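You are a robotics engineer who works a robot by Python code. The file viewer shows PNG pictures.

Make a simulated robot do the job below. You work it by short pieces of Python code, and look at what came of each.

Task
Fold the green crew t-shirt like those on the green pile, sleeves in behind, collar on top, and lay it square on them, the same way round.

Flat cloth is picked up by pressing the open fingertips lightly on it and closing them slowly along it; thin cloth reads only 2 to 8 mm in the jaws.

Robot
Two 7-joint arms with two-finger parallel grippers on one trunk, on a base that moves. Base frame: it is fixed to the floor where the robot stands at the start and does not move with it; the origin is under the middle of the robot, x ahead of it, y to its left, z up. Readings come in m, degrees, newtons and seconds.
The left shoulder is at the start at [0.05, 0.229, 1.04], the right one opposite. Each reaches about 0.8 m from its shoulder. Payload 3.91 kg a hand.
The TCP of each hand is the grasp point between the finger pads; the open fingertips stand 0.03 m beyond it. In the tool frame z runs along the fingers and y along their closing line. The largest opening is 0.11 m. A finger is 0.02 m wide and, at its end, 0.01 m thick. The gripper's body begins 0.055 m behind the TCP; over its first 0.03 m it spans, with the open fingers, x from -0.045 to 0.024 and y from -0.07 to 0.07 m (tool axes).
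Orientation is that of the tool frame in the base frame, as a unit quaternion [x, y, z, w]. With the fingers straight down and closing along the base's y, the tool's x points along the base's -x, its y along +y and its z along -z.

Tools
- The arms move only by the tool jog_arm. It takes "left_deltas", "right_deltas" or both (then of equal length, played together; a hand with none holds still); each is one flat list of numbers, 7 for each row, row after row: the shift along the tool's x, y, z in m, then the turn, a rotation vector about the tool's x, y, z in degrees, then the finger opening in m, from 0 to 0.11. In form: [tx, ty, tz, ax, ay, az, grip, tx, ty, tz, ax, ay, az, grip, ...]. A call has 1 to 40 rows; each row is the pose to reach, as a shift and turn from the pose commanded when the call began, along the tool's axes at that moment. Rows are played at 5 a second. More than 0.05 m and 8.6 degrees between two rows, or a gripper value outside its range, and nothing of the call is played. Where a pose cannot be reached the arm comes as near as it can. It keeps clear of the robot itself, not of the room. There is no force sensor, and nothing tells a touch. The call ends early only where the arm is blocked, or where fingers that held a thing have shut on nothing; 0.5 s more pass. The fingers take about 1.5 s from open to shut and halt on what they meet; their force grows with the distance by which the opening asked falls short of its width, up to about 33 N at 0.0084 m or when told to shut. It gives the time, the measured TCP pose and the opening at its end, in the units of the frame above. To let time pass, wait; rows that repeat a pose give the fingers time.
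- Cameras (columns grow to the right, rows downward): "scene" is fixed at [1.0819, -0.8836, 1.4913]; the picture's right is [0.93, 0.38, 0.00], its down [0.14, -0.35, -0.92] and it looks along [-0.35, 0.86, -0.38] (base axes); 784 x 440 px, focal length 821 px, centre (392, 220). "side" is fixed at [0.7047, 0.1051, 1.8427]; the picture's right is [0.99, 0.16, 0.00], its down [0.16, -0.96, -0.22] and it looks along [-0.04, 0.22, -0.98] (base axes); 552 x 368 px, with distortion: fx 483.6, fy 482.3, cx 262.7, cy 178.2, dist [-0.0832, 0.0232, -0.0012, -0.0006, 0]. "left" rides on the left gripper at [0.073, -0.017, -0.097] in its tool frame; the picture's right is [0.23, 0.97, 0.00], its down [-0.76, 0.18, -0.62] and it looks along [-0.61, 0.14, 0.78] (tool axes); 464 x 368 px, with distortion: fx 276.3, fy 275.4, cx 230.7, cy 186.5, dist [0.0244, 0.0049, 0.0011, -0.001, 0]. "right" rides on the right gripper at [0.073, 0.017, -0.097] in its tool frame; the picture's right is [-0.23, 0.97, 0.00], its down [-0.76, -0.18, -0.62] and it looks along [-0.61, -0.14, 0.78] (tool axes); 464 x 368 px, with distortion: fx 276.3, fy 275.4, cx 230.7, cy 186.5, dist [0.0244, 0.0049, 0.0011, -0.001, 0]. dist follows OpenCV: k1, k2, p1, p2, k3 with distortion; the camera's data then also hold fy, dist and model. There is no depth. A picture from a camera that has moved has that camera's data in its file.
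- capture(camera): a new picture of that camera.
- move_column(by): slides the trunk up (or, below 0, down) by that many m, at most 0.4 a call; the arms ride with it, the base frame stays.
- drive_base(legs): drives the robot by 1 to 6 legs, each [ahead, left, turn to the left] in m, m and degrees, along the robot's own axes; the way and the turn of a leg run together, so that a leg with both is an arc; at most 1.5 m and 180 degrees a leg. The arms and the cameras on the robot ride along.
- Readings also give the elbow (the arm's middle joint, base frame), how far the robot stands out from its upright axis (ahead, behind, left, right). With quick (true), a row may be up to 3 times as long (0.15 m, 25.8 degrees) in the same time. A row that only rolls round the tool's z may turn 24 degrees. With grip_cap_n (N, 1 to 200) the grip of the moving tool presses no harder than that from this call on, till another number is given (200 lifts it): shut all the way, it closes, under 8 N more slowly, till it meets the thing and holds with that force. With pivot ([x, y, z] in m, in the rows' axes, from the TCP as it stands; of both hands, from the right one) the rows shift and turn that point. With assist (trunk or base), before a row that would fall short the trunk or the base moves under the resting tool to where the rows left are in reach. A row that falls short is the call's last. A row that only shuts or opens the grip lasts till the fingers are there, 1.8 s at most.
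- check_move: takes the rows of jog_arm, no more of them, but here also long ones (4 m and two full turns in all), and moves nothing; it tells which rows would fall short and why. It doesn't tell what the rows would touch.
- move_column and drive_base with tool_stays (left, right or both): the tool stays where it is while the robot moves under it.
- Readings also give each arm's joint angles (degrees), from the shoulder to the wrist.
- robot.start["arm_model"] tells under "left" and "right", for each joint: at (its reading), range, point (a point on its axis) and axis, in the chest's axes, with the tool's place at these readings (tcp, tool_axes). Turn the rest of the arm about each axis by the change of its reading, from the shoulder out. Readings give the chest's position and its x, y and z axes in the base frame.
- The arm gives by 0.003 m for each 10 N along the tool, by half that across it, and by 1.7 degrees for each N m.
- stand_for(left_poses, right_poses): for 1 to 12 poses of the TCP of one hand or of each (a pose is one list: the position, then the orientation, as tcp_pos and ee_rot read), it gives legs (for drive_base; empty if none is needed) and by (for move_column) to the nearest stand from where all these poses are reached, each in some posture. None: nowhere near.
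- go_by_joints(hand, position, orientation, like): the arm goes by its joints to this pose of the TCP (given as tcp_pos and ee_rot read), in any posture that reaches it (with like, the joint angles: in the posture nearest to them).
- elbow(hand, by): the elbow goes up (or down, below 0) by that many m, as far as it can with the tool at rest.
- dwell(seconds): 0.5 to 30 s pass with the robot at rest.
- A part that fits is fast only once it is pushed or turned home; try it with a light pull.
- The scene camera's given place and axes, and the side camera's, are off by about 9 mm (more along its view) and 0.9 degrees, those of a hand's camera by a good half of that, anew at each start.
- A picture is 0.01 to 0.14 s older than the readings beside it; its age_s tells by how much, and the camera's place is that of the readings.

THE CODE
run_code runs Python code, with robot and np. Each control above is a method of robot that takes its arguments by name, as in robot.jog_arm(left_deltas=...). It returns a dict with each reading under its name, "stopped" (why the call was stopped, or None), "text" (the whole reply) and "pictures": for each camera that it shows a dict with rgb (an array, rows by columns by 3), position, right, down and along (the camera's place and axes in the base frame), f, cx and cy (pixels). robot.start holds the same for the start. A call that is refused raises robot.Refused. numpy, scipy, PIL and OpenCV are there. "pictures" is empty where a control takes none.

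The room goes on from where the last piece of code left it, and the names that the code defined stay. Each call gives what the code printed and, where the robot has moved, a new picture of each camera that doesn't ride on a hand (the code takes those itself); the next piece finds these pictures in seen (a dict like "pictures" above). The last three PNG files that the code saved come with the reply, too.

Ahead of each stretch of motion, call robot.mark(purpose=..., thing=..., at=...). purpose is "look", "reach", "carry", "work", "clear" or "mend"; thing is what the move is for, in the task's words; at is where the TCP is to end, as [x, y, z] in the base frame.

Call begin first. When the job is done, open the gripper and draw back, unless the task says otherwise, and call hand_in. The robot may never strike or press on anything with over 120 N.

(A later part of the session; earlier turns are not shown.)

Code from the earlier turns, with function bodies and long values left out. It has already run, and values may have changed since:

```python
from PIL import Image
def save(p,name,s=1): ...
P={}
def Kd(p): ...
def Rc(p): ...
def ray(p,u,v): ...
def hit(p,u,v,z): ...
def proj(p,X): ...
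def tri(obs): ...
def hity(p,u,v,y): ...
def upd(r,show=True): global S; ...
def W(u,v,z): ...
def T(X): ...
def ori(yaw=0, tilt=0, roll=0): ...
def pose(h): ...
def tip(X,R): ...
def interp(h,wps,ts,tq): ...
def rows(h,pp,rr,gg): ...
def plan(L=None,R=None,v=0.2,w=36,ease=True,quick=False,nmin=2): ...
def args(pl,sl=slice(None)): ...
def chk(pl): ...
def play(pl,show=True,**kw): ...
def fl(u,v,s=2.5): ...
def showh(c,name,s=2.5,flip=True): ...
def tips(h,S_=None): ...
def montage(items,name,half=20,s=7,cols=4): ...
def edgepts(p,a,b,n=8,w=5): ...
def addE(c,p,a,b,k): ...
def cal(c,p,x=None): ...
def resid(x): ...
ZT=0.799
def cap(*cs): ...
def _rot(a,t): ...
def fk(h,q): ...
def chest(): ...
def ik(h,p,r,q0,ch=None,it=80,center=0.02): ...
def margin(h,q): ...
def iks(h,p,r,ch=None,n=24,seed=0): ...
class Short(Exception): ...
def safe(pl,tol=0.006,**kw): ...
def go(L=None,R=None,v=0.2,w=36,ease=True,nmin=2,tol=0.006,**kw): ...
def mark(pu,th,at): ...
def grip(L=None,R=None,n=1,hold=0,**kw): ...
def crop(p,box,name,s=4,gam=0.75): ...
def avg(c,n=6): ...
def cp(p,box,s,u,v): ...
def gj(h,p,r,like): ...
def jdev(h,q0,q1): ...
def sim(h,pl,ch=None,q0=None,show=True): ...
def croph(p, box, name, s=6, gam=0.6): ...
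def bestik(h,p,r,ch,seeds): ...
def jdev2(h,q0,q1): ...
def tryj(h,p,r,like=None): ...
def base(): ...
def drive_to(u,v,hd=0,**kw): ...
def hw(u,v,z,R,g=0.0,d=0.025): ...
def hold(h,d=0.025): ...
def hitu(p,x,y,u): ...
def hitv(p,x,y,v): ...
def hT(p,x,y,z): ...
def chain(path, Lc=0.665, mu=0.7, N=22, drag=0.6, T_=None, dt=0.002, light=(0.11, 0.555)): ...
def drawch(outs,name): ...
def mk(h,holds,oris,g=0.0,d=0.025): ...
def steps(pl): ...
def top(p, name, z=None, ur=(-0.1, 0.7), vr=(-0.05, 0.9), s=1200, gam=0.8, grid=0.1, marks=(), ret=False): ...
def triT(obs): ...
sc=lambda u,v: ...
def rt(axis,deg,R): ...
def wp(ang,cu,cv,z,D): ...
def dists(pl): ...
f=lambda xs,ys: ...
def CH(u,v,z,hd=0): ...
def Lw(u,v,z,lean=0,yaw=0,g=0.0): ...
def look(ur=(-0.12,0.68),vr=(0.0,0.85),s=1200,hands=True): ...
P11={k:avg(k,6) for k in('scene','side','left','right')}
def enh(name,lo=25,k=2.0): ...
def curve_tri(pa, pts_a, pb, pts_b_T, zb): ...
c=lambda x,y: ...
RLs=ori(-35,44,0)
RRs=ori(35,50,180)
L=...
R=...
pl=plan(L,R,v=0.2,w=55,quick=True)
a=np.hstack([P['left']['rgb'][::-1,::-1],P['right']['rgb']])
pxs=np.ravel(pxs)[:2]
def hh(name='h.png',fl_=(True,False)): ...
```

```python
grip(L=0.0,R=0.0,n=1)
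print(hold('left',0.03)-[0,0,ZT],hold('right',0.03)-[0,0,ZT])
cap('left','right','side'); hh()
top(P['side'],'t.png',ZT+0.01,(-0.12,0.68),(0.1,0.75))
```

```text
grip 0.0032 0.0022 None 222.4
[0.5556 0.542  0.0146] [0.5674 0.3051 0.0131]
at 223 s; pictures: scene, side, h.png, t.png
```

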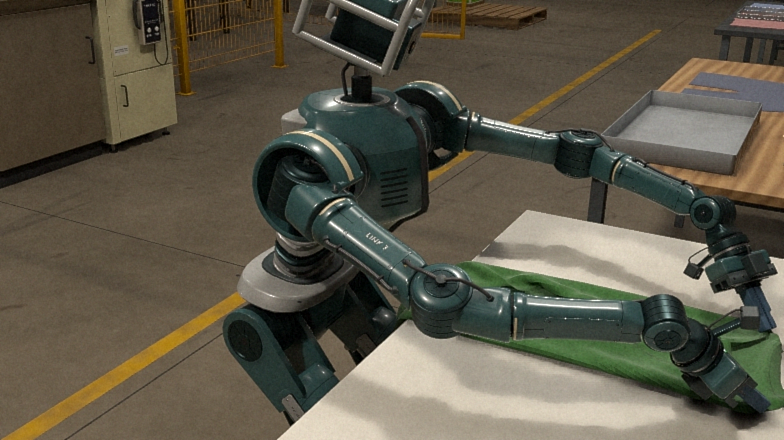

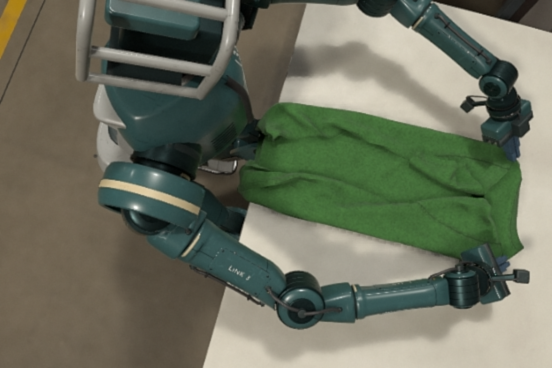

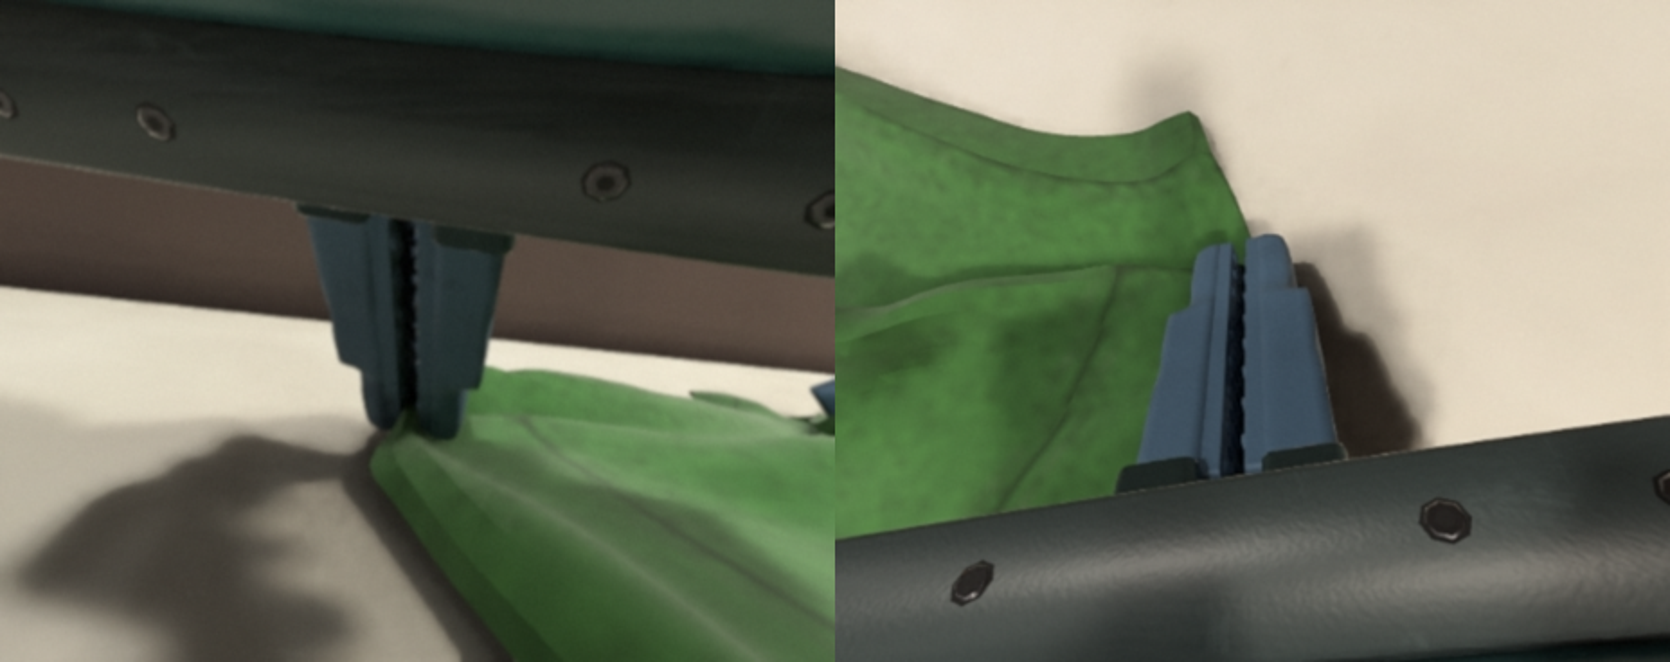

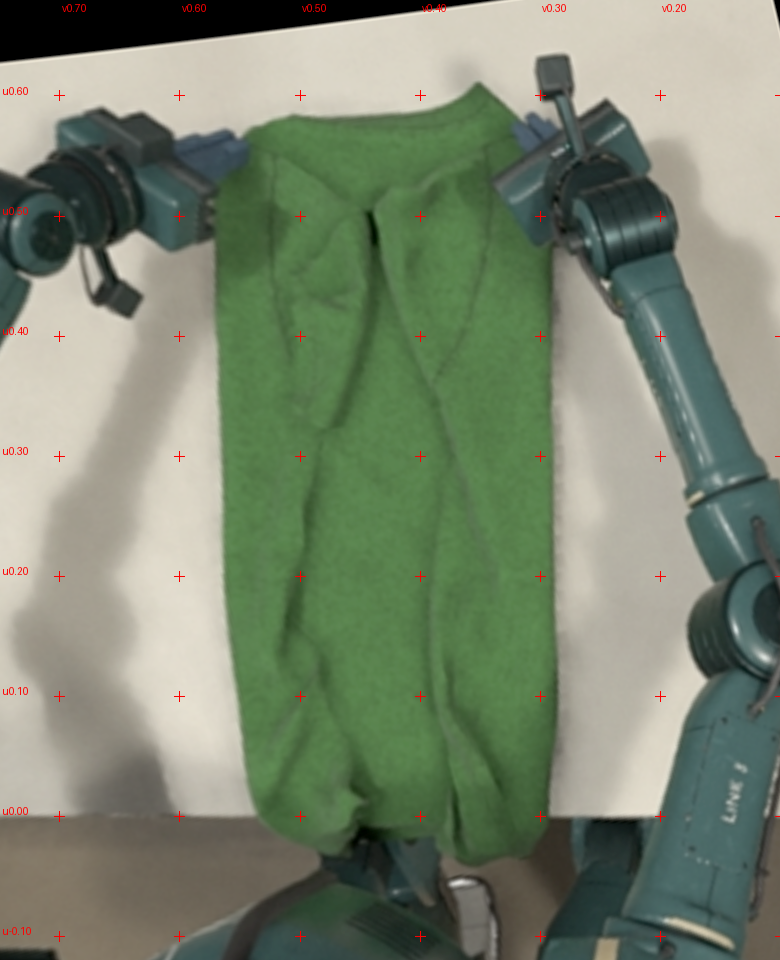

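```python
mark('work','green t-shirt: fold the collar end over onto the hem',W(0.0,0.53,ZT+0.07))
go(L=[hw(0.556,0.5415,ZT+0.04,ori(-33,44,4),0,0.03),hw(0.556,0.541,ZT+0.075,ori(-24,44,20),0,0.03)],R=[hw(0.567,0.3055,ZT+0.04,ori(33,50,176),0,0.03),hw(0.565,0.305,ZT+0.075,ori(24,49,160),0,0.03)],v=0.08,tol=0.012)
cap('left','right','side','scene'); hh()
crop(P['scene'],(380,200,784,440),'sc.png',3)
top(P['side'],'t.png',ZT+0.01,(-0.12,0.68),(0.1,0.75))
```

```text
t 223.9 stopped None base [0.4638, 0.436, -5.9] chest [0.4676, 0.4368, 1.0427] out [0.77, 0.3, 0.39, 0.39]
  left [1.2074, 0.4925, 0.8925] [0.39, 0.843, -0.026, 0.369] open 0.0032 q [92.2, 21.1, -97.8, 53.5, 86.9, -42.8, -7.6] el [0.8442, 0.7228, 1.051]
  right [1.1894, 0.239, 0.8902] [0.86, 0.299, 0.414, 0.007] open 0.0022 q [78.0, 20.8, -69.6, 55.1, -116.1, 48.0, -10.2] el [0.7749, 0.0828, 0.9881]
  err left [ 0.0012 -0.0006 -0.0031] 0.8 T [0.5382 0.549  0.8925]
  err right [ 0.0012 -0.001  -0.0035] 0.1 T [0.5456 0.2949 0.8902]
   ["left joints allow a turn about the tool's z of: [160.0, -180.0]", "right joints allow a turn about the tool's z of: [210.0, -160.0]"]
at 224 s; pictures: scene, side, h.png, sc.png, t.png
```

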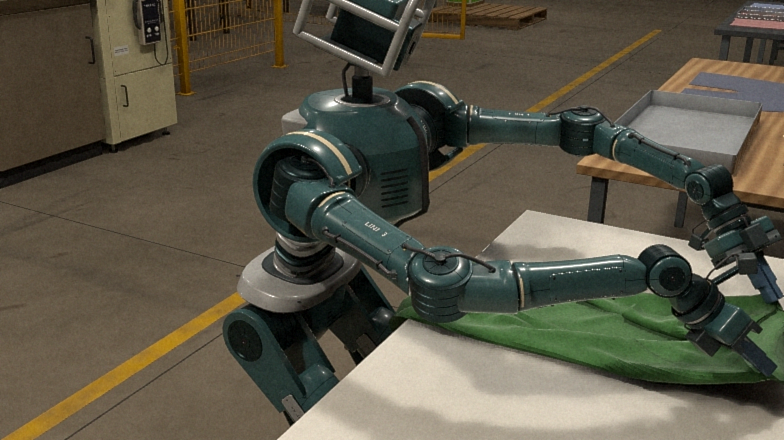

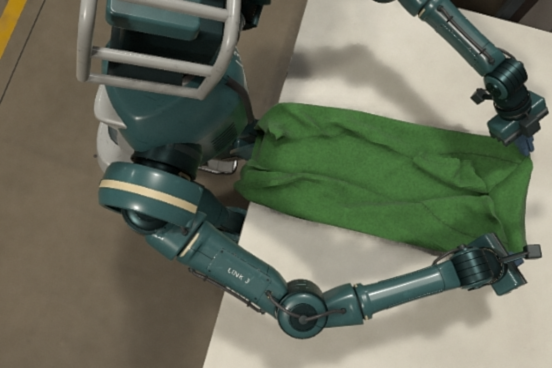

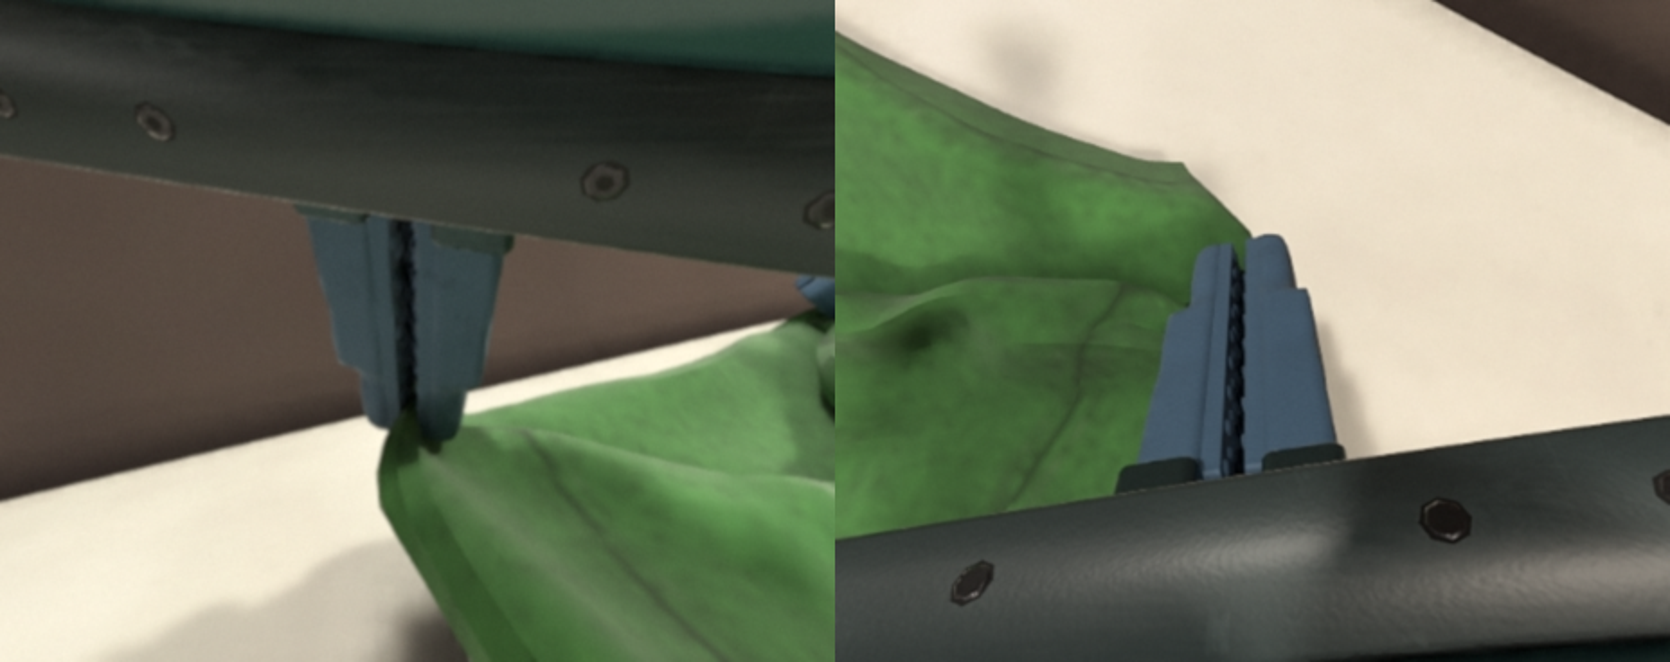

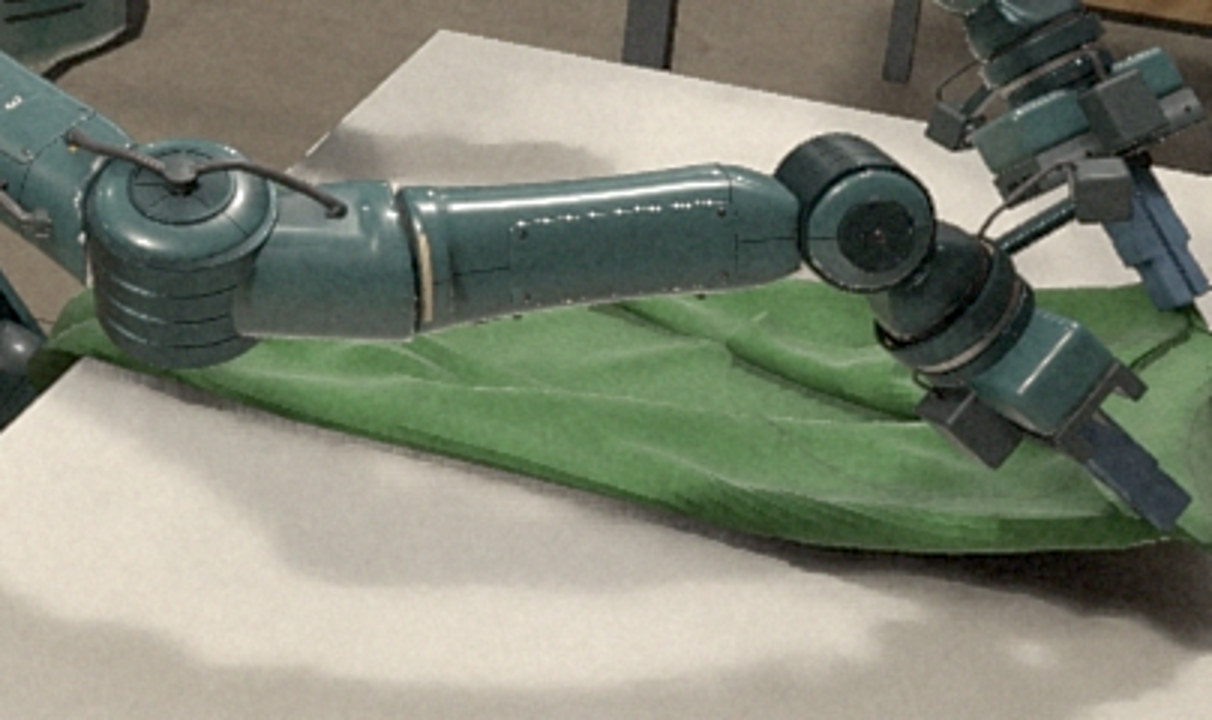

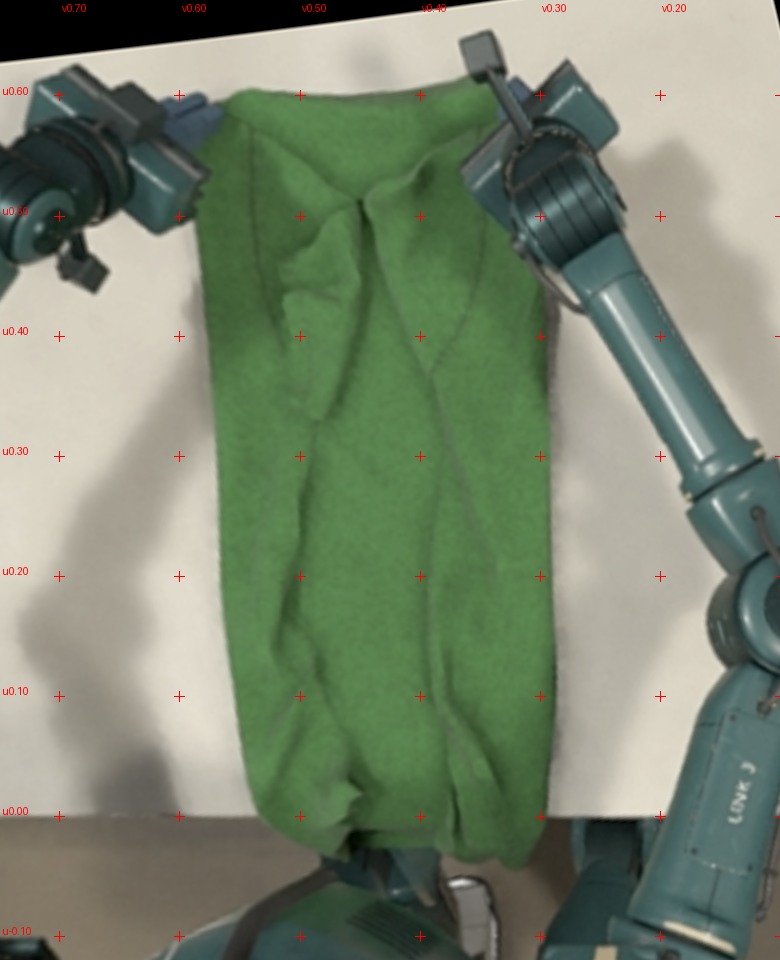

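```python
go(L=[hw(0.545,0.540,ZT+0.115,ori(-15,43,45),0,0.03),hw(0.515,0.539,ZT+0.17,ori(-6,42,70),0,0.03),hw(0.462,0.537,ZT+0.228,ori(0,40,90),0,0.03)],
   R=[hw(0.553,0.304,ZT+0.115,ori(15,46,135),0,0.03),hw(0.522,0.303,ZT+0.17,ori(6,43,110),0,0.03),hw(0.468,0.301,ZT+0.228,ori(0,40,90),0,0.03)],v=0.12,tol=0.012)
cap('left','right','side','scene'); hh(fl_=(False,False))
crop(P['scene'],(380,100,784,440),'sc.png',3)
top(P['side'],'t.png',ZT+0.01,(-0.12,0.68),(0.1,0.75))
```

```text
t 226.9 stopped None base [0.4638, 0.436, -5.9] chest [0.4676, 0.437, 1.0432] out [0.67, 0.3, 0.41, 0.4]
  left [1.111, 0.4917, 1.0498] [0.696, 0.631, 0.228, 0.256] open 0.0032 q [117.3, 24.6, -104.5, 78.1, 82.3, -68.2, -33.4] el [0.81, 0.745, 1.1721]
  right [1.0935, 0.2561, 1.0499] [0.697, 0.63, 0.229, 0.256] open 0.0022 q [101.5, 24.0, -79.5, 76.1, -115.0, 82.3, -38.7] el [0.767, 0.0679, 1.105]
  err left [-0.0002  0.0016 -0.0002] 0.3 T [0.4423 0.5386 1.0498]
  err right [-0.0001  0.0014 -0.0001] 0.3 T [0.4485 0.3024 1.0499]
   ["left joints allow a turn about the tool's z of: [130.0, -210.0]", "right joints allow a turn about the tool's z of: [230.0, -130.0]"]
at 227 s; pictures: scene, side, h.png, sc.png, t.png
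```

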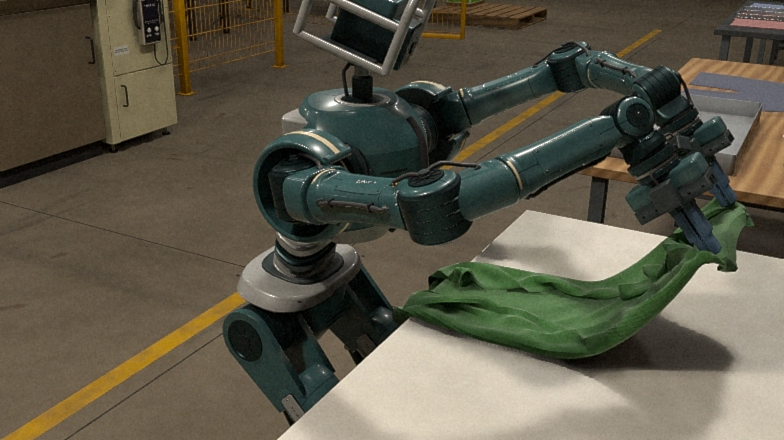

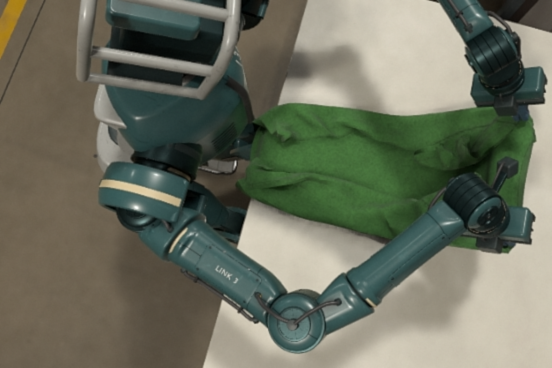

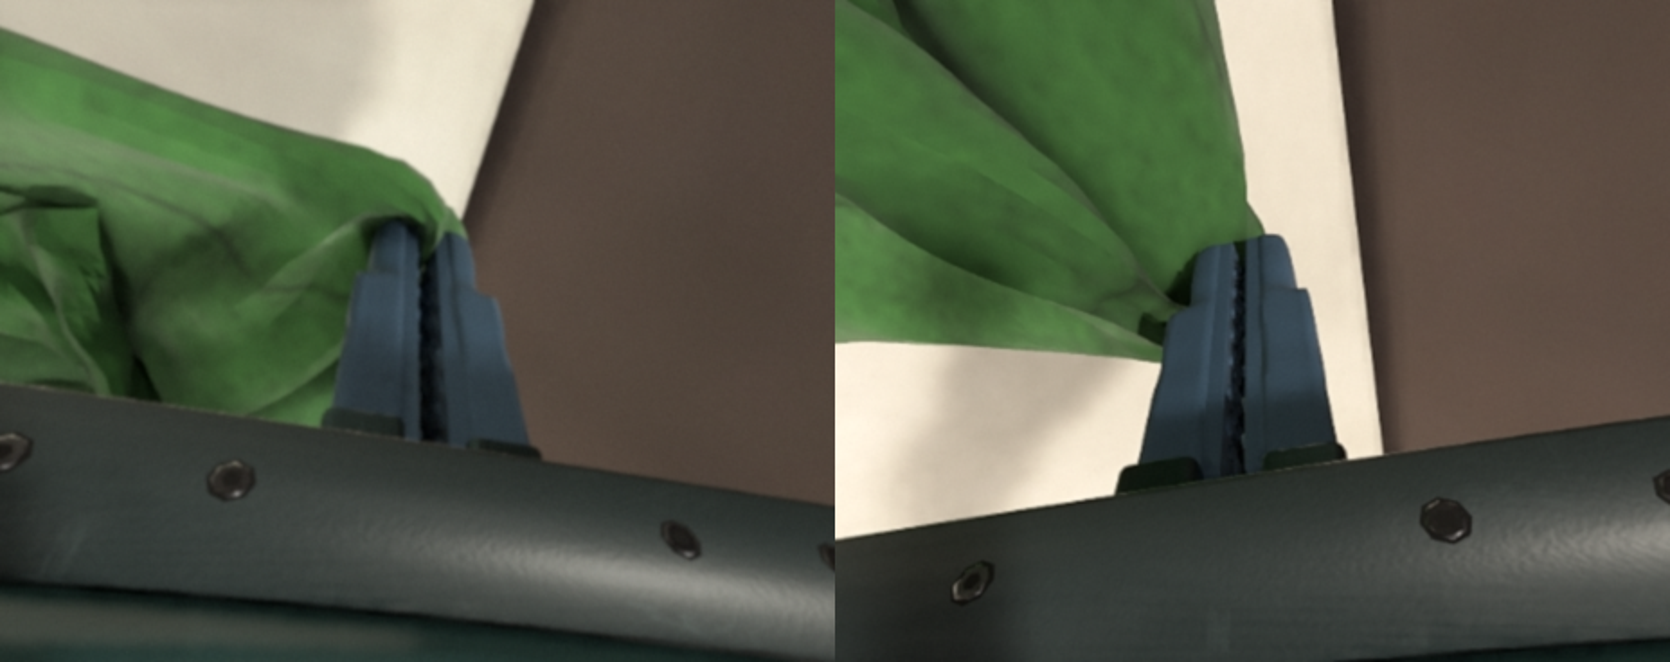

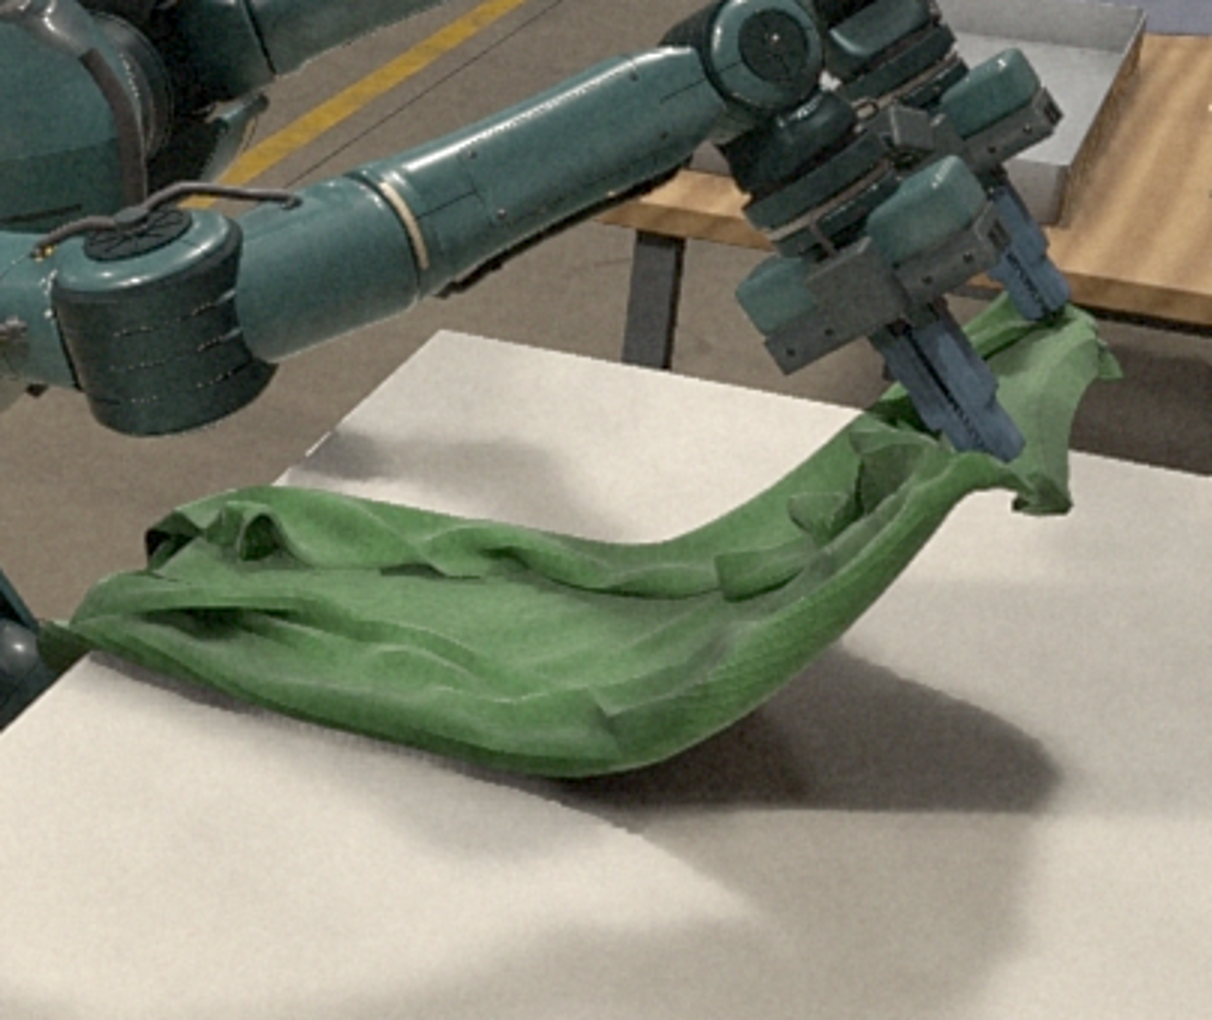

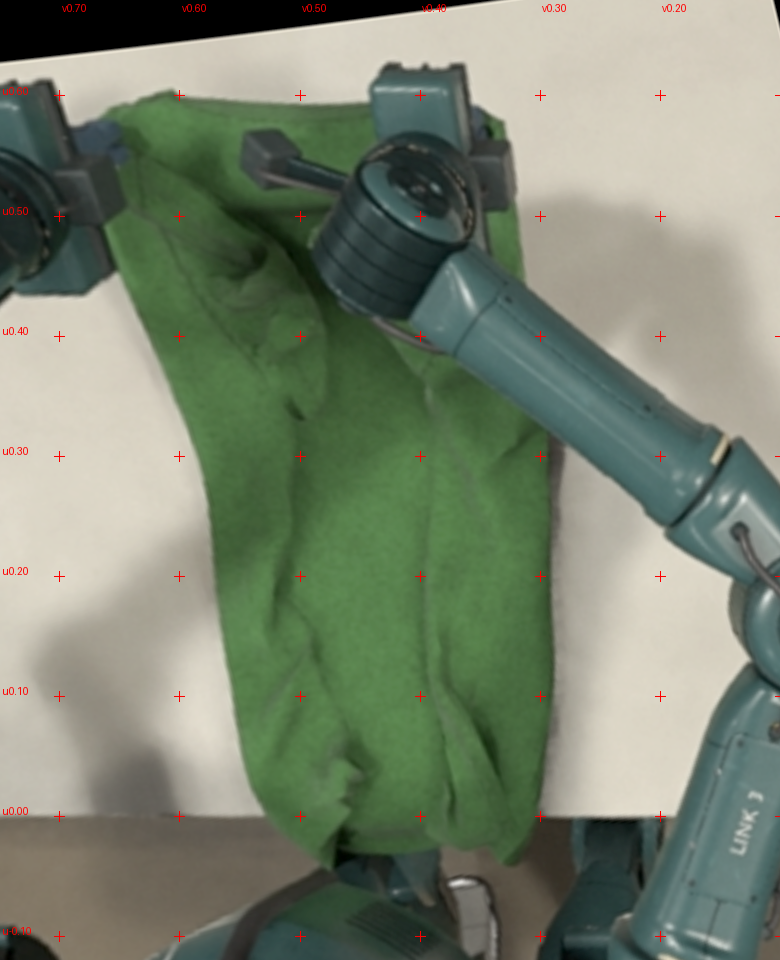

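```python
drive_to(-0.452,0.415,0)
print(hold('left',0.03)-[0,0,ZT],hold('right',0.03)-[0,0,ZT])
cap('left','right','side','scene'); hh(fl_=(False,False))
crop(P['scene'],(300,100,704,440),'sc.png',3)
top(P['side'],'t.png',ZT+0.01,(-0.16,0.5),(0.1,0.75))
```

```text
t 229.5 stopped None base [0.2106, 0.4609, -5.6] chest [0.2109, 0.4585, 1.0433] out [0.67, 0.3, 0.41, 0.4]
  left [0.8551, 0.5118, 1.0498] [0.696, 0.631, 0.227, 0.257] open 0.0032 q [117.3, 24.5, -104.5, 78.0, 82.3, -68.2, -33.4] el [0.554, 0.7648, 1.172]
  right [0.8367, 0.2764, 1.0504] [0.698, 0.629, 0.228, 0.256] open 0.0022 q [101.5, 24.0, -79.5, 76.0, -115.0, 82.4, -38.6] el [0.5101, 0.089, 1.1051]
base now (array([-0.4499,  0.4157,  1.0433]), np.float64(-0.08377965585045724))
[0.205  0.5328 0.2279] [0.2102 0.2968 0.2284]
at 232 s; pictures: scene, side, h.png, sc.png, t.png
```

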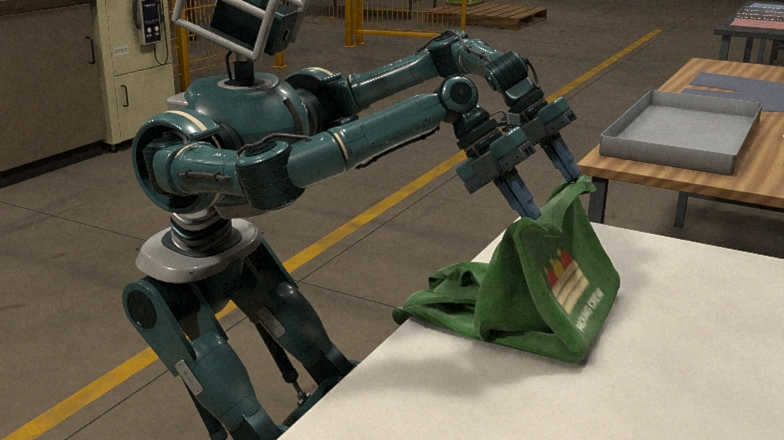

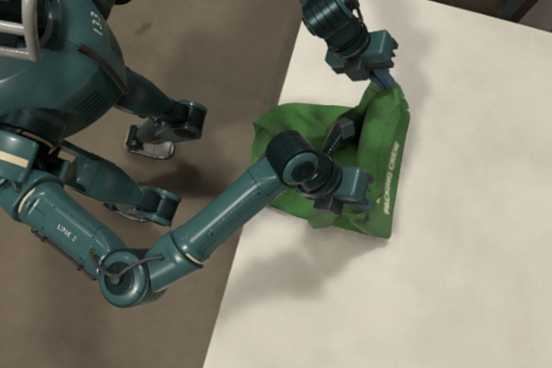

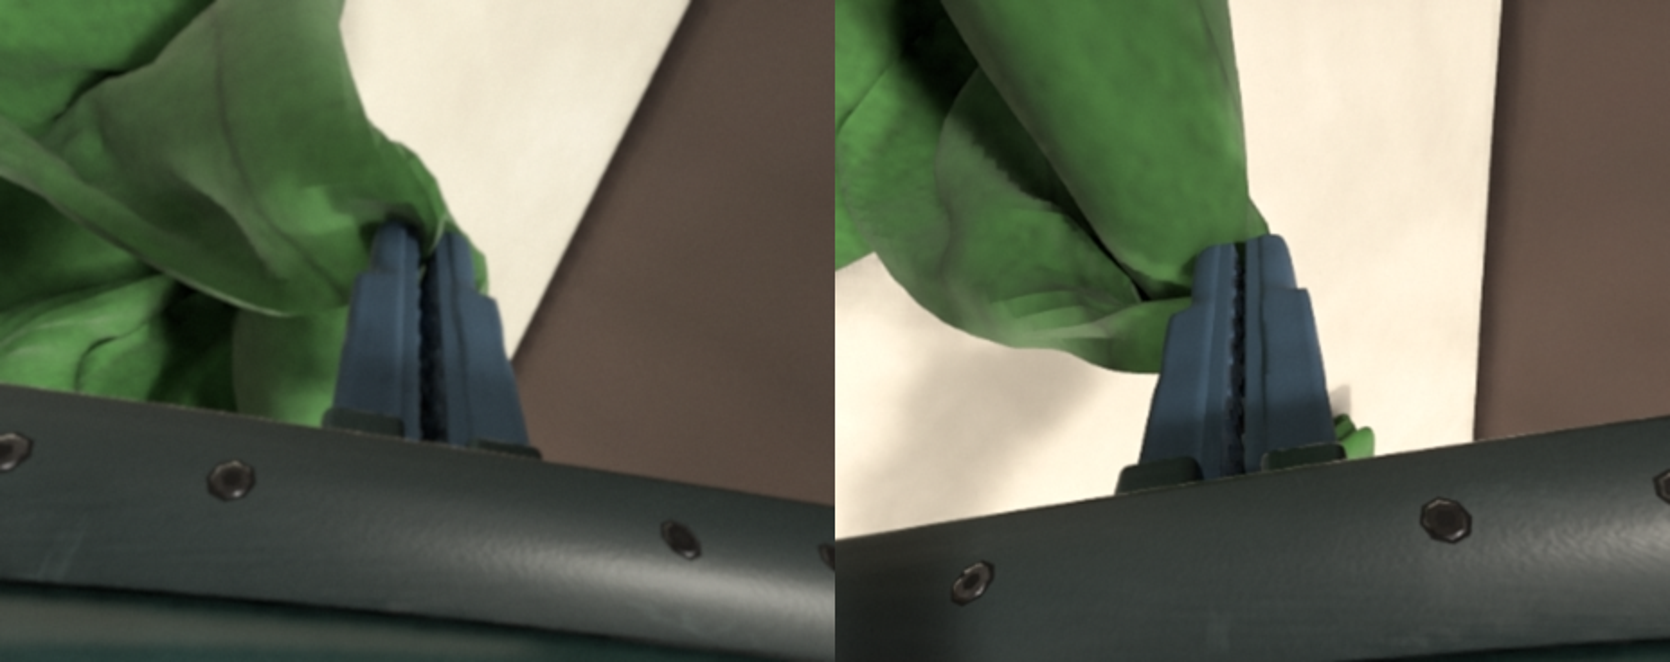

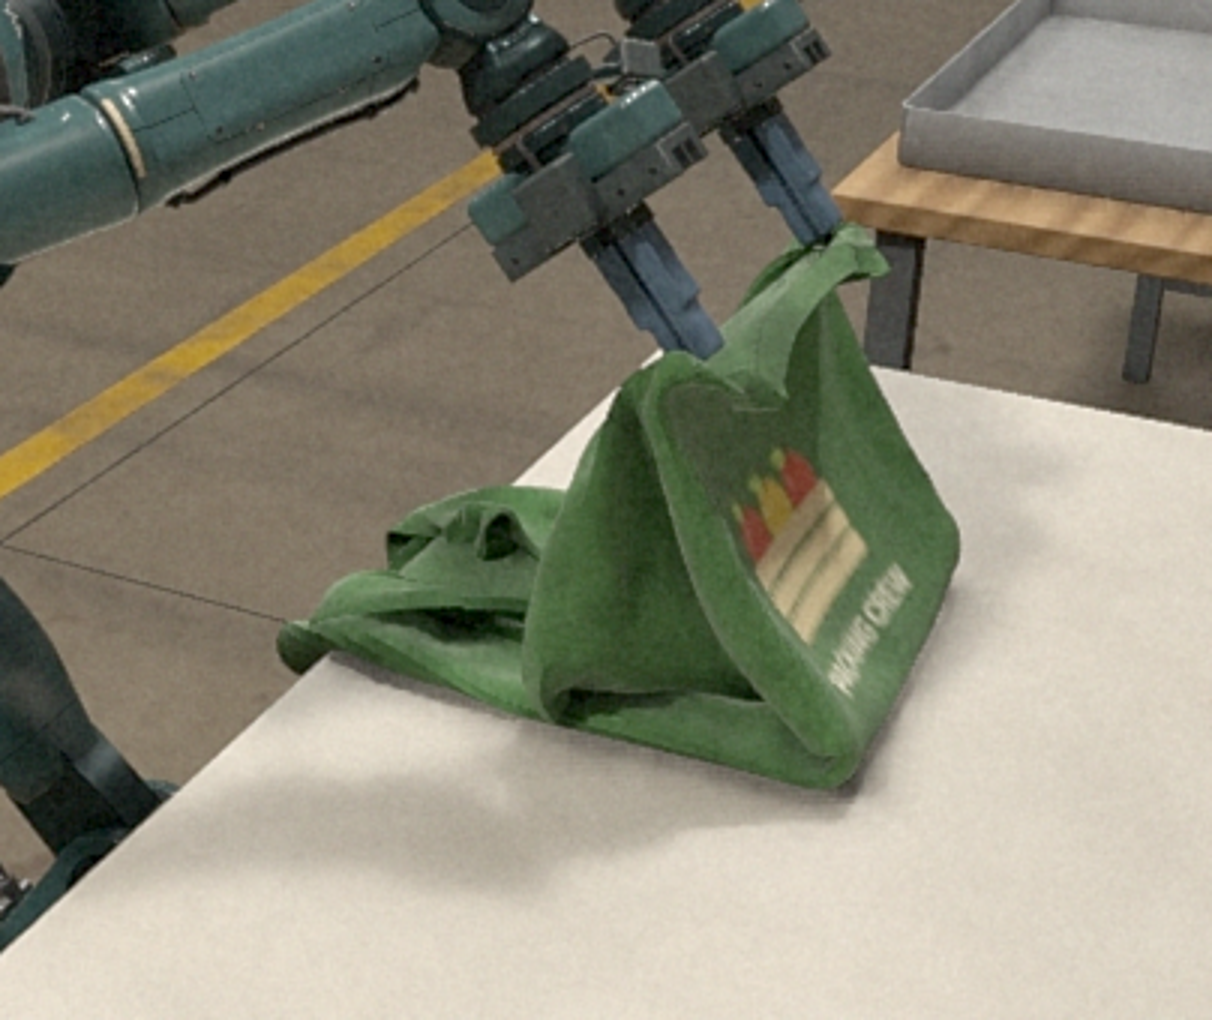

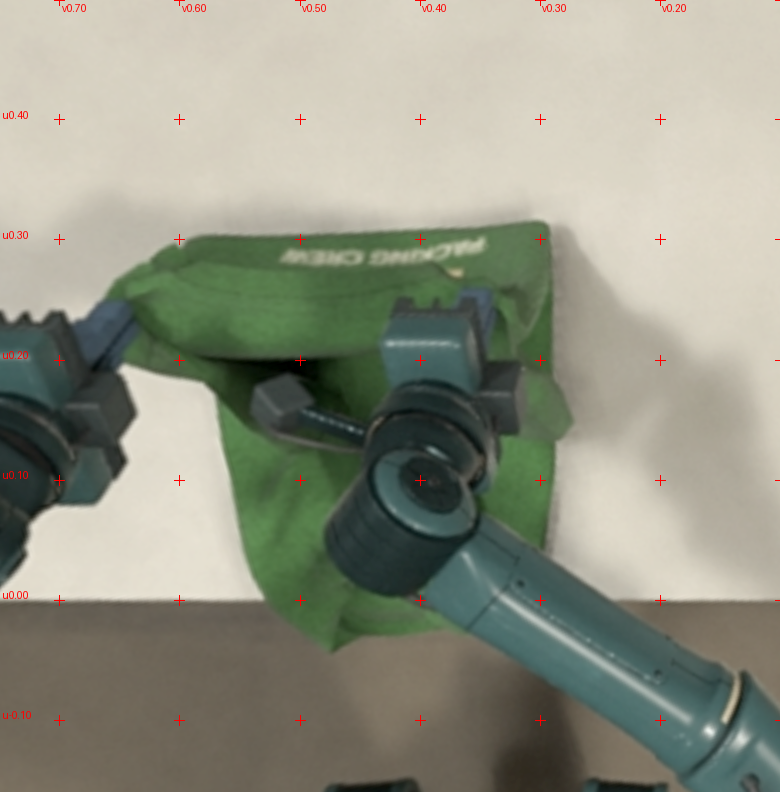

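```python
P13={k:avg(k,5) for k in('scene','side','left','right')}
crop(P13['scene'],(420,165,640,375),'a.png',5,0.6)
crop(P13['side'],(240,70,430,250),'b.png',6,0.6)
crop(P13['left'],(0,0,300,260),'c.png',3.5,0.6)
for px in[(476,330),(485,338),(480,300),(495,250)]:
    print(px,[hitv(P13['scene'],*px,v).round(3)-[0,0,ZT] for v in(0.27,0.30)])
```

```text
(476, 330) [array([0.14 , 0.27 , 0.032]), array([0.129, 0.3  , 0.014])]
(485, 338) [array([0.157, 0.27 , 0.022]), array([0.146, 0.3  , 0.003])]
(480, 300) [array([0.144, 0.27 , 0.087]), array([0.133, 0.3  , 0.071])]
(495, 250) [array([0.163, 0.27 , 0.179]), array([0.152, 0.3  , 0.165])]
at 232 s; pictures: a.png, b.png, c.png
```

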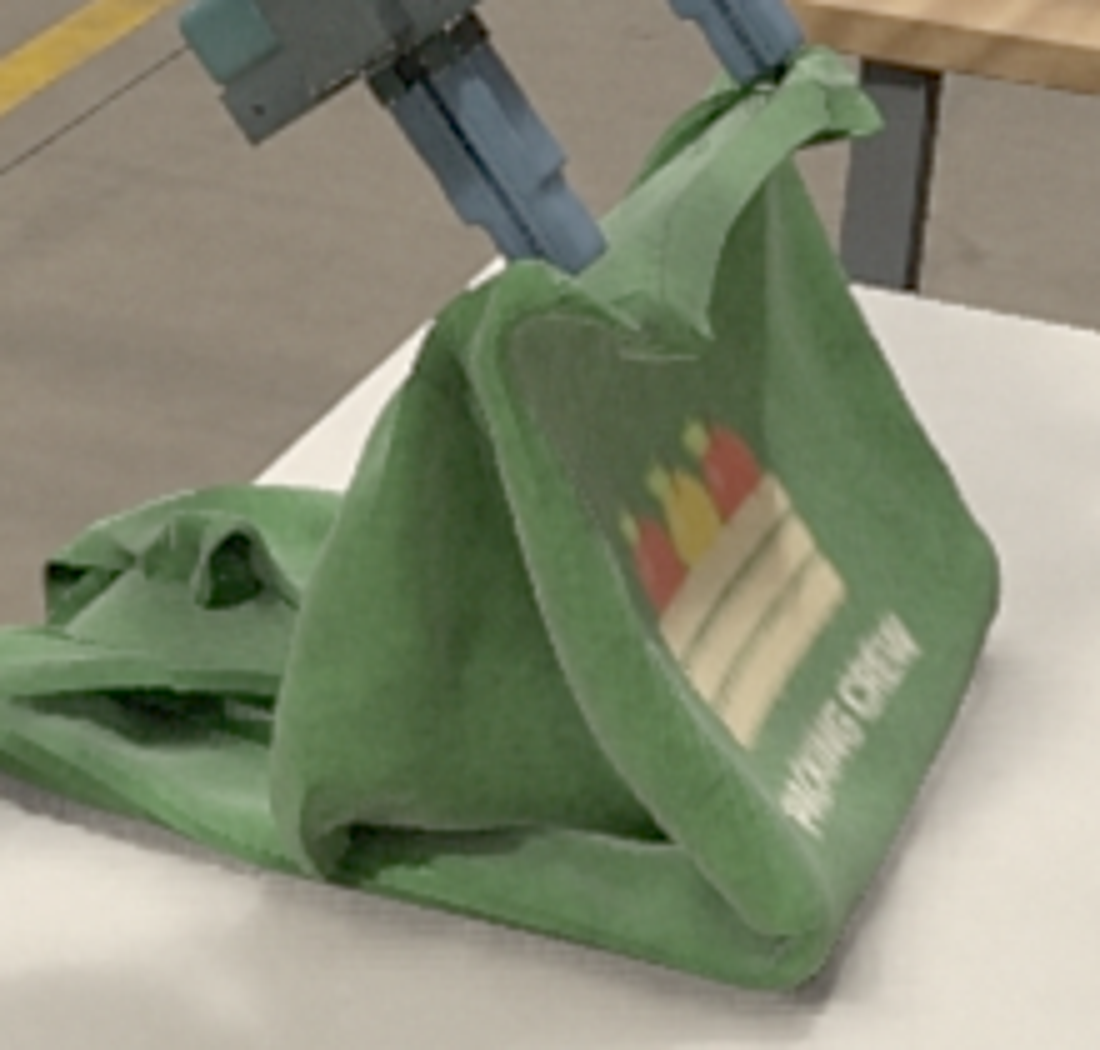

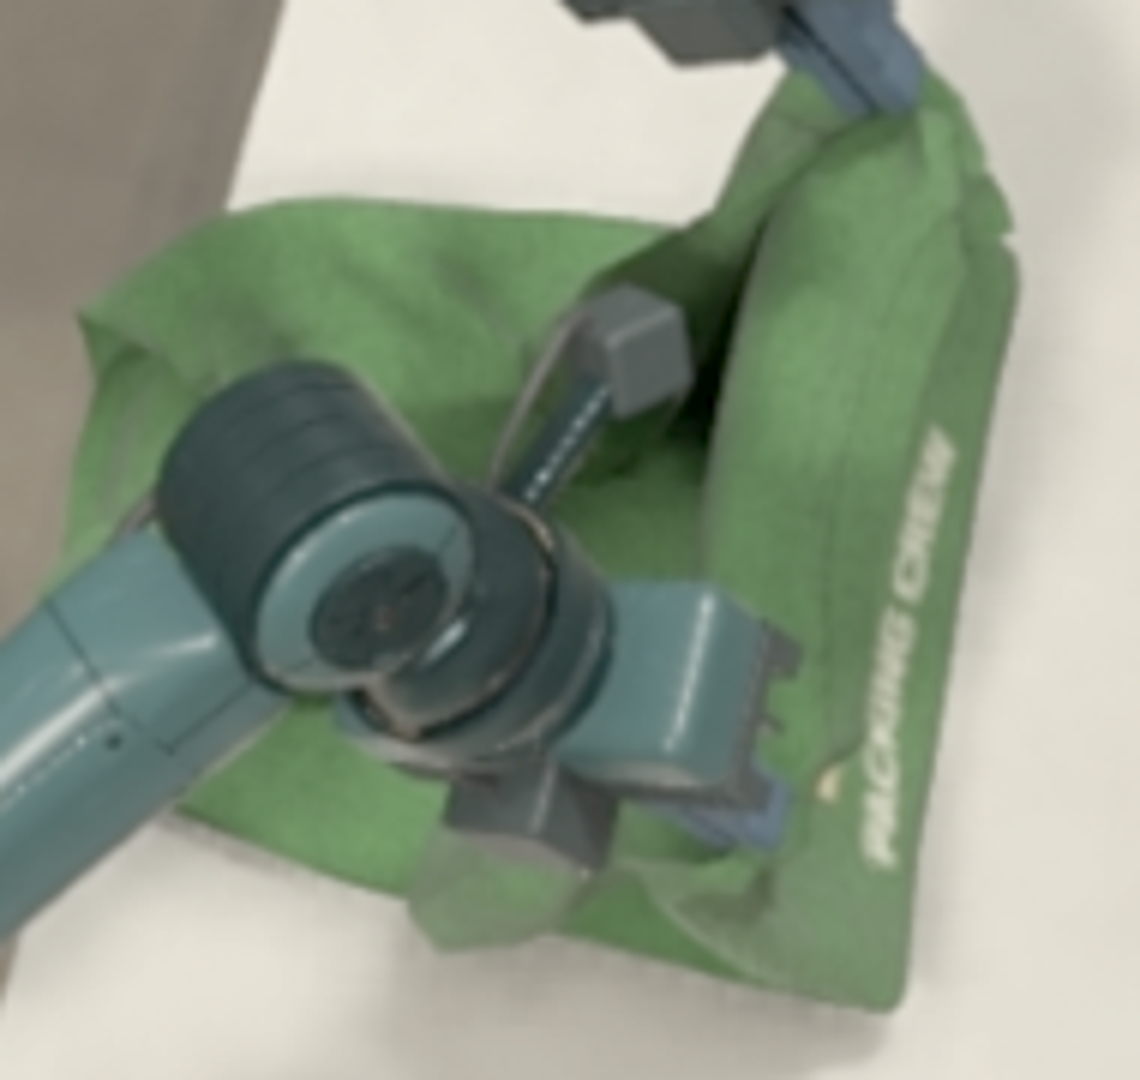

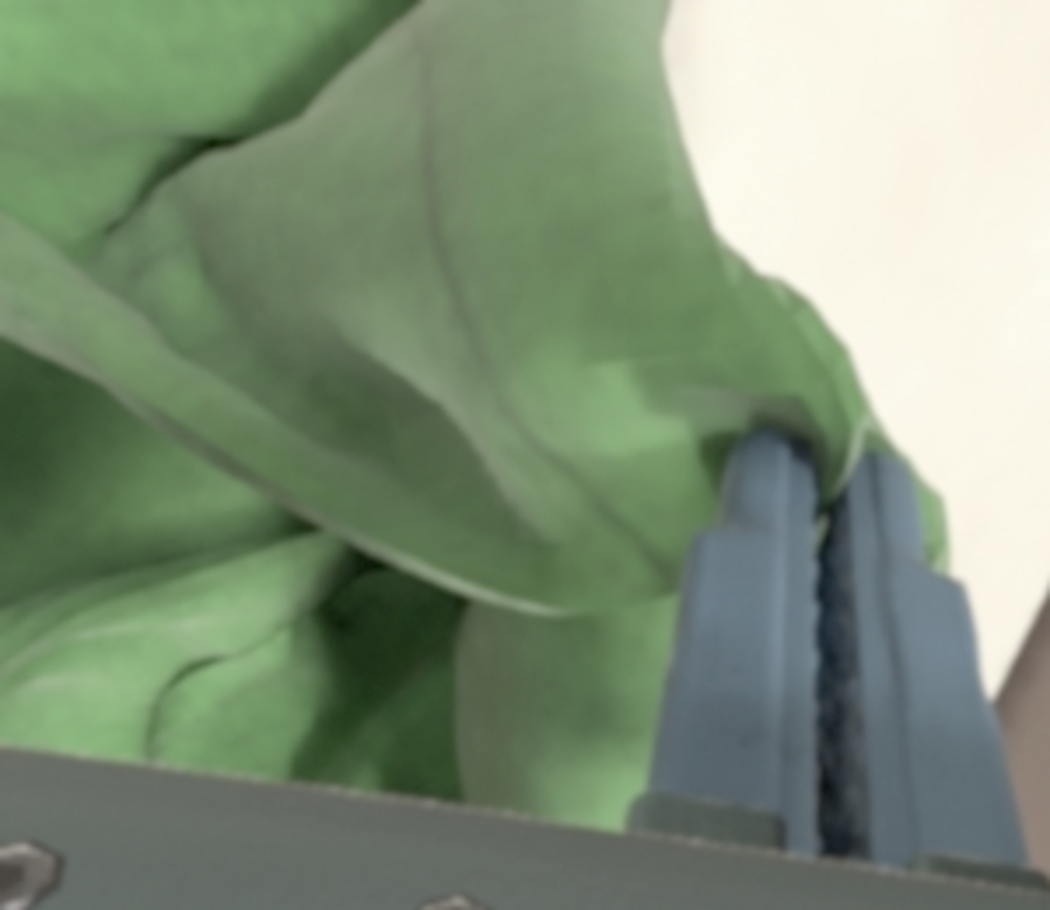

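```python
mark('mend','green t-shirt: swing the right sleeve back inside',W(0.22,0.39,ZT+0.265))
pl=plan(L=[hw(0.215,0.542,ZT+0.231,ori(0,40,86),0,0.03),hw(0.225,0.55,ZT+0.232,ori(0,40,80),0,0.03)],R=[hw(0.23,0.34,ZT+0.24,ori(6,40,115),0,0.03),hw(0.24,0.39,ZT+0.242,ori(12,40,140),0,0.03)],v=0.12)
safe(pl,tol=0.012)
def look2():
    cap('left','right','side','scene'); hh(fl_=(False,False))
    crop(P['scene'],(360,130,680,400),'sc.png',3.6,0.65)
    top(P['side'],'t.png',ZT+0.02,(-0.16,0.42),(0.15,0.72),s=1500,gam=0.7)
look2()
```

```text
t 233.3 stopped None base [0.2081, 0.4585, -5.5] chest [0.2106, 0.4585, 1.0433] out [0.7, 0.3, 0.41, 0.33]
  left [0.8761, 0.5263, 1.0532] [0.639, 0.689, 0.206, 0.272] open 0.0032 q [115.7, 24.0, -103.3, 72.1, 82.9, -68.1, -29.0] el [0.5571, 0.762, 1.1651]
  right [0.8746, 0.3625, 1.0641] [0.864, 0.37, 0.328, 0.097] open 0.0022 q [100.0, 8.2, -72.7, 56.6, -115.2, 78.2, -4.7] el [0.5372, 0.1689, 1.1029]
  err left [-0.0006 -0.0004 -0.0008] 0.1 T [0.2052 0.5495 1.0532]
  err right [-0.0011  0.0005  0.0001] 0.3 T [0.22   0.3864 1.0641]
   ["left joints allow a turn about the tool's z of: [140.0, -200.0]", "right joints allow a turn about the tool's z of: [190.0, -170.0]"]
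at 234 s; pictures: scene, side, h.png, sc.png, t.png
```

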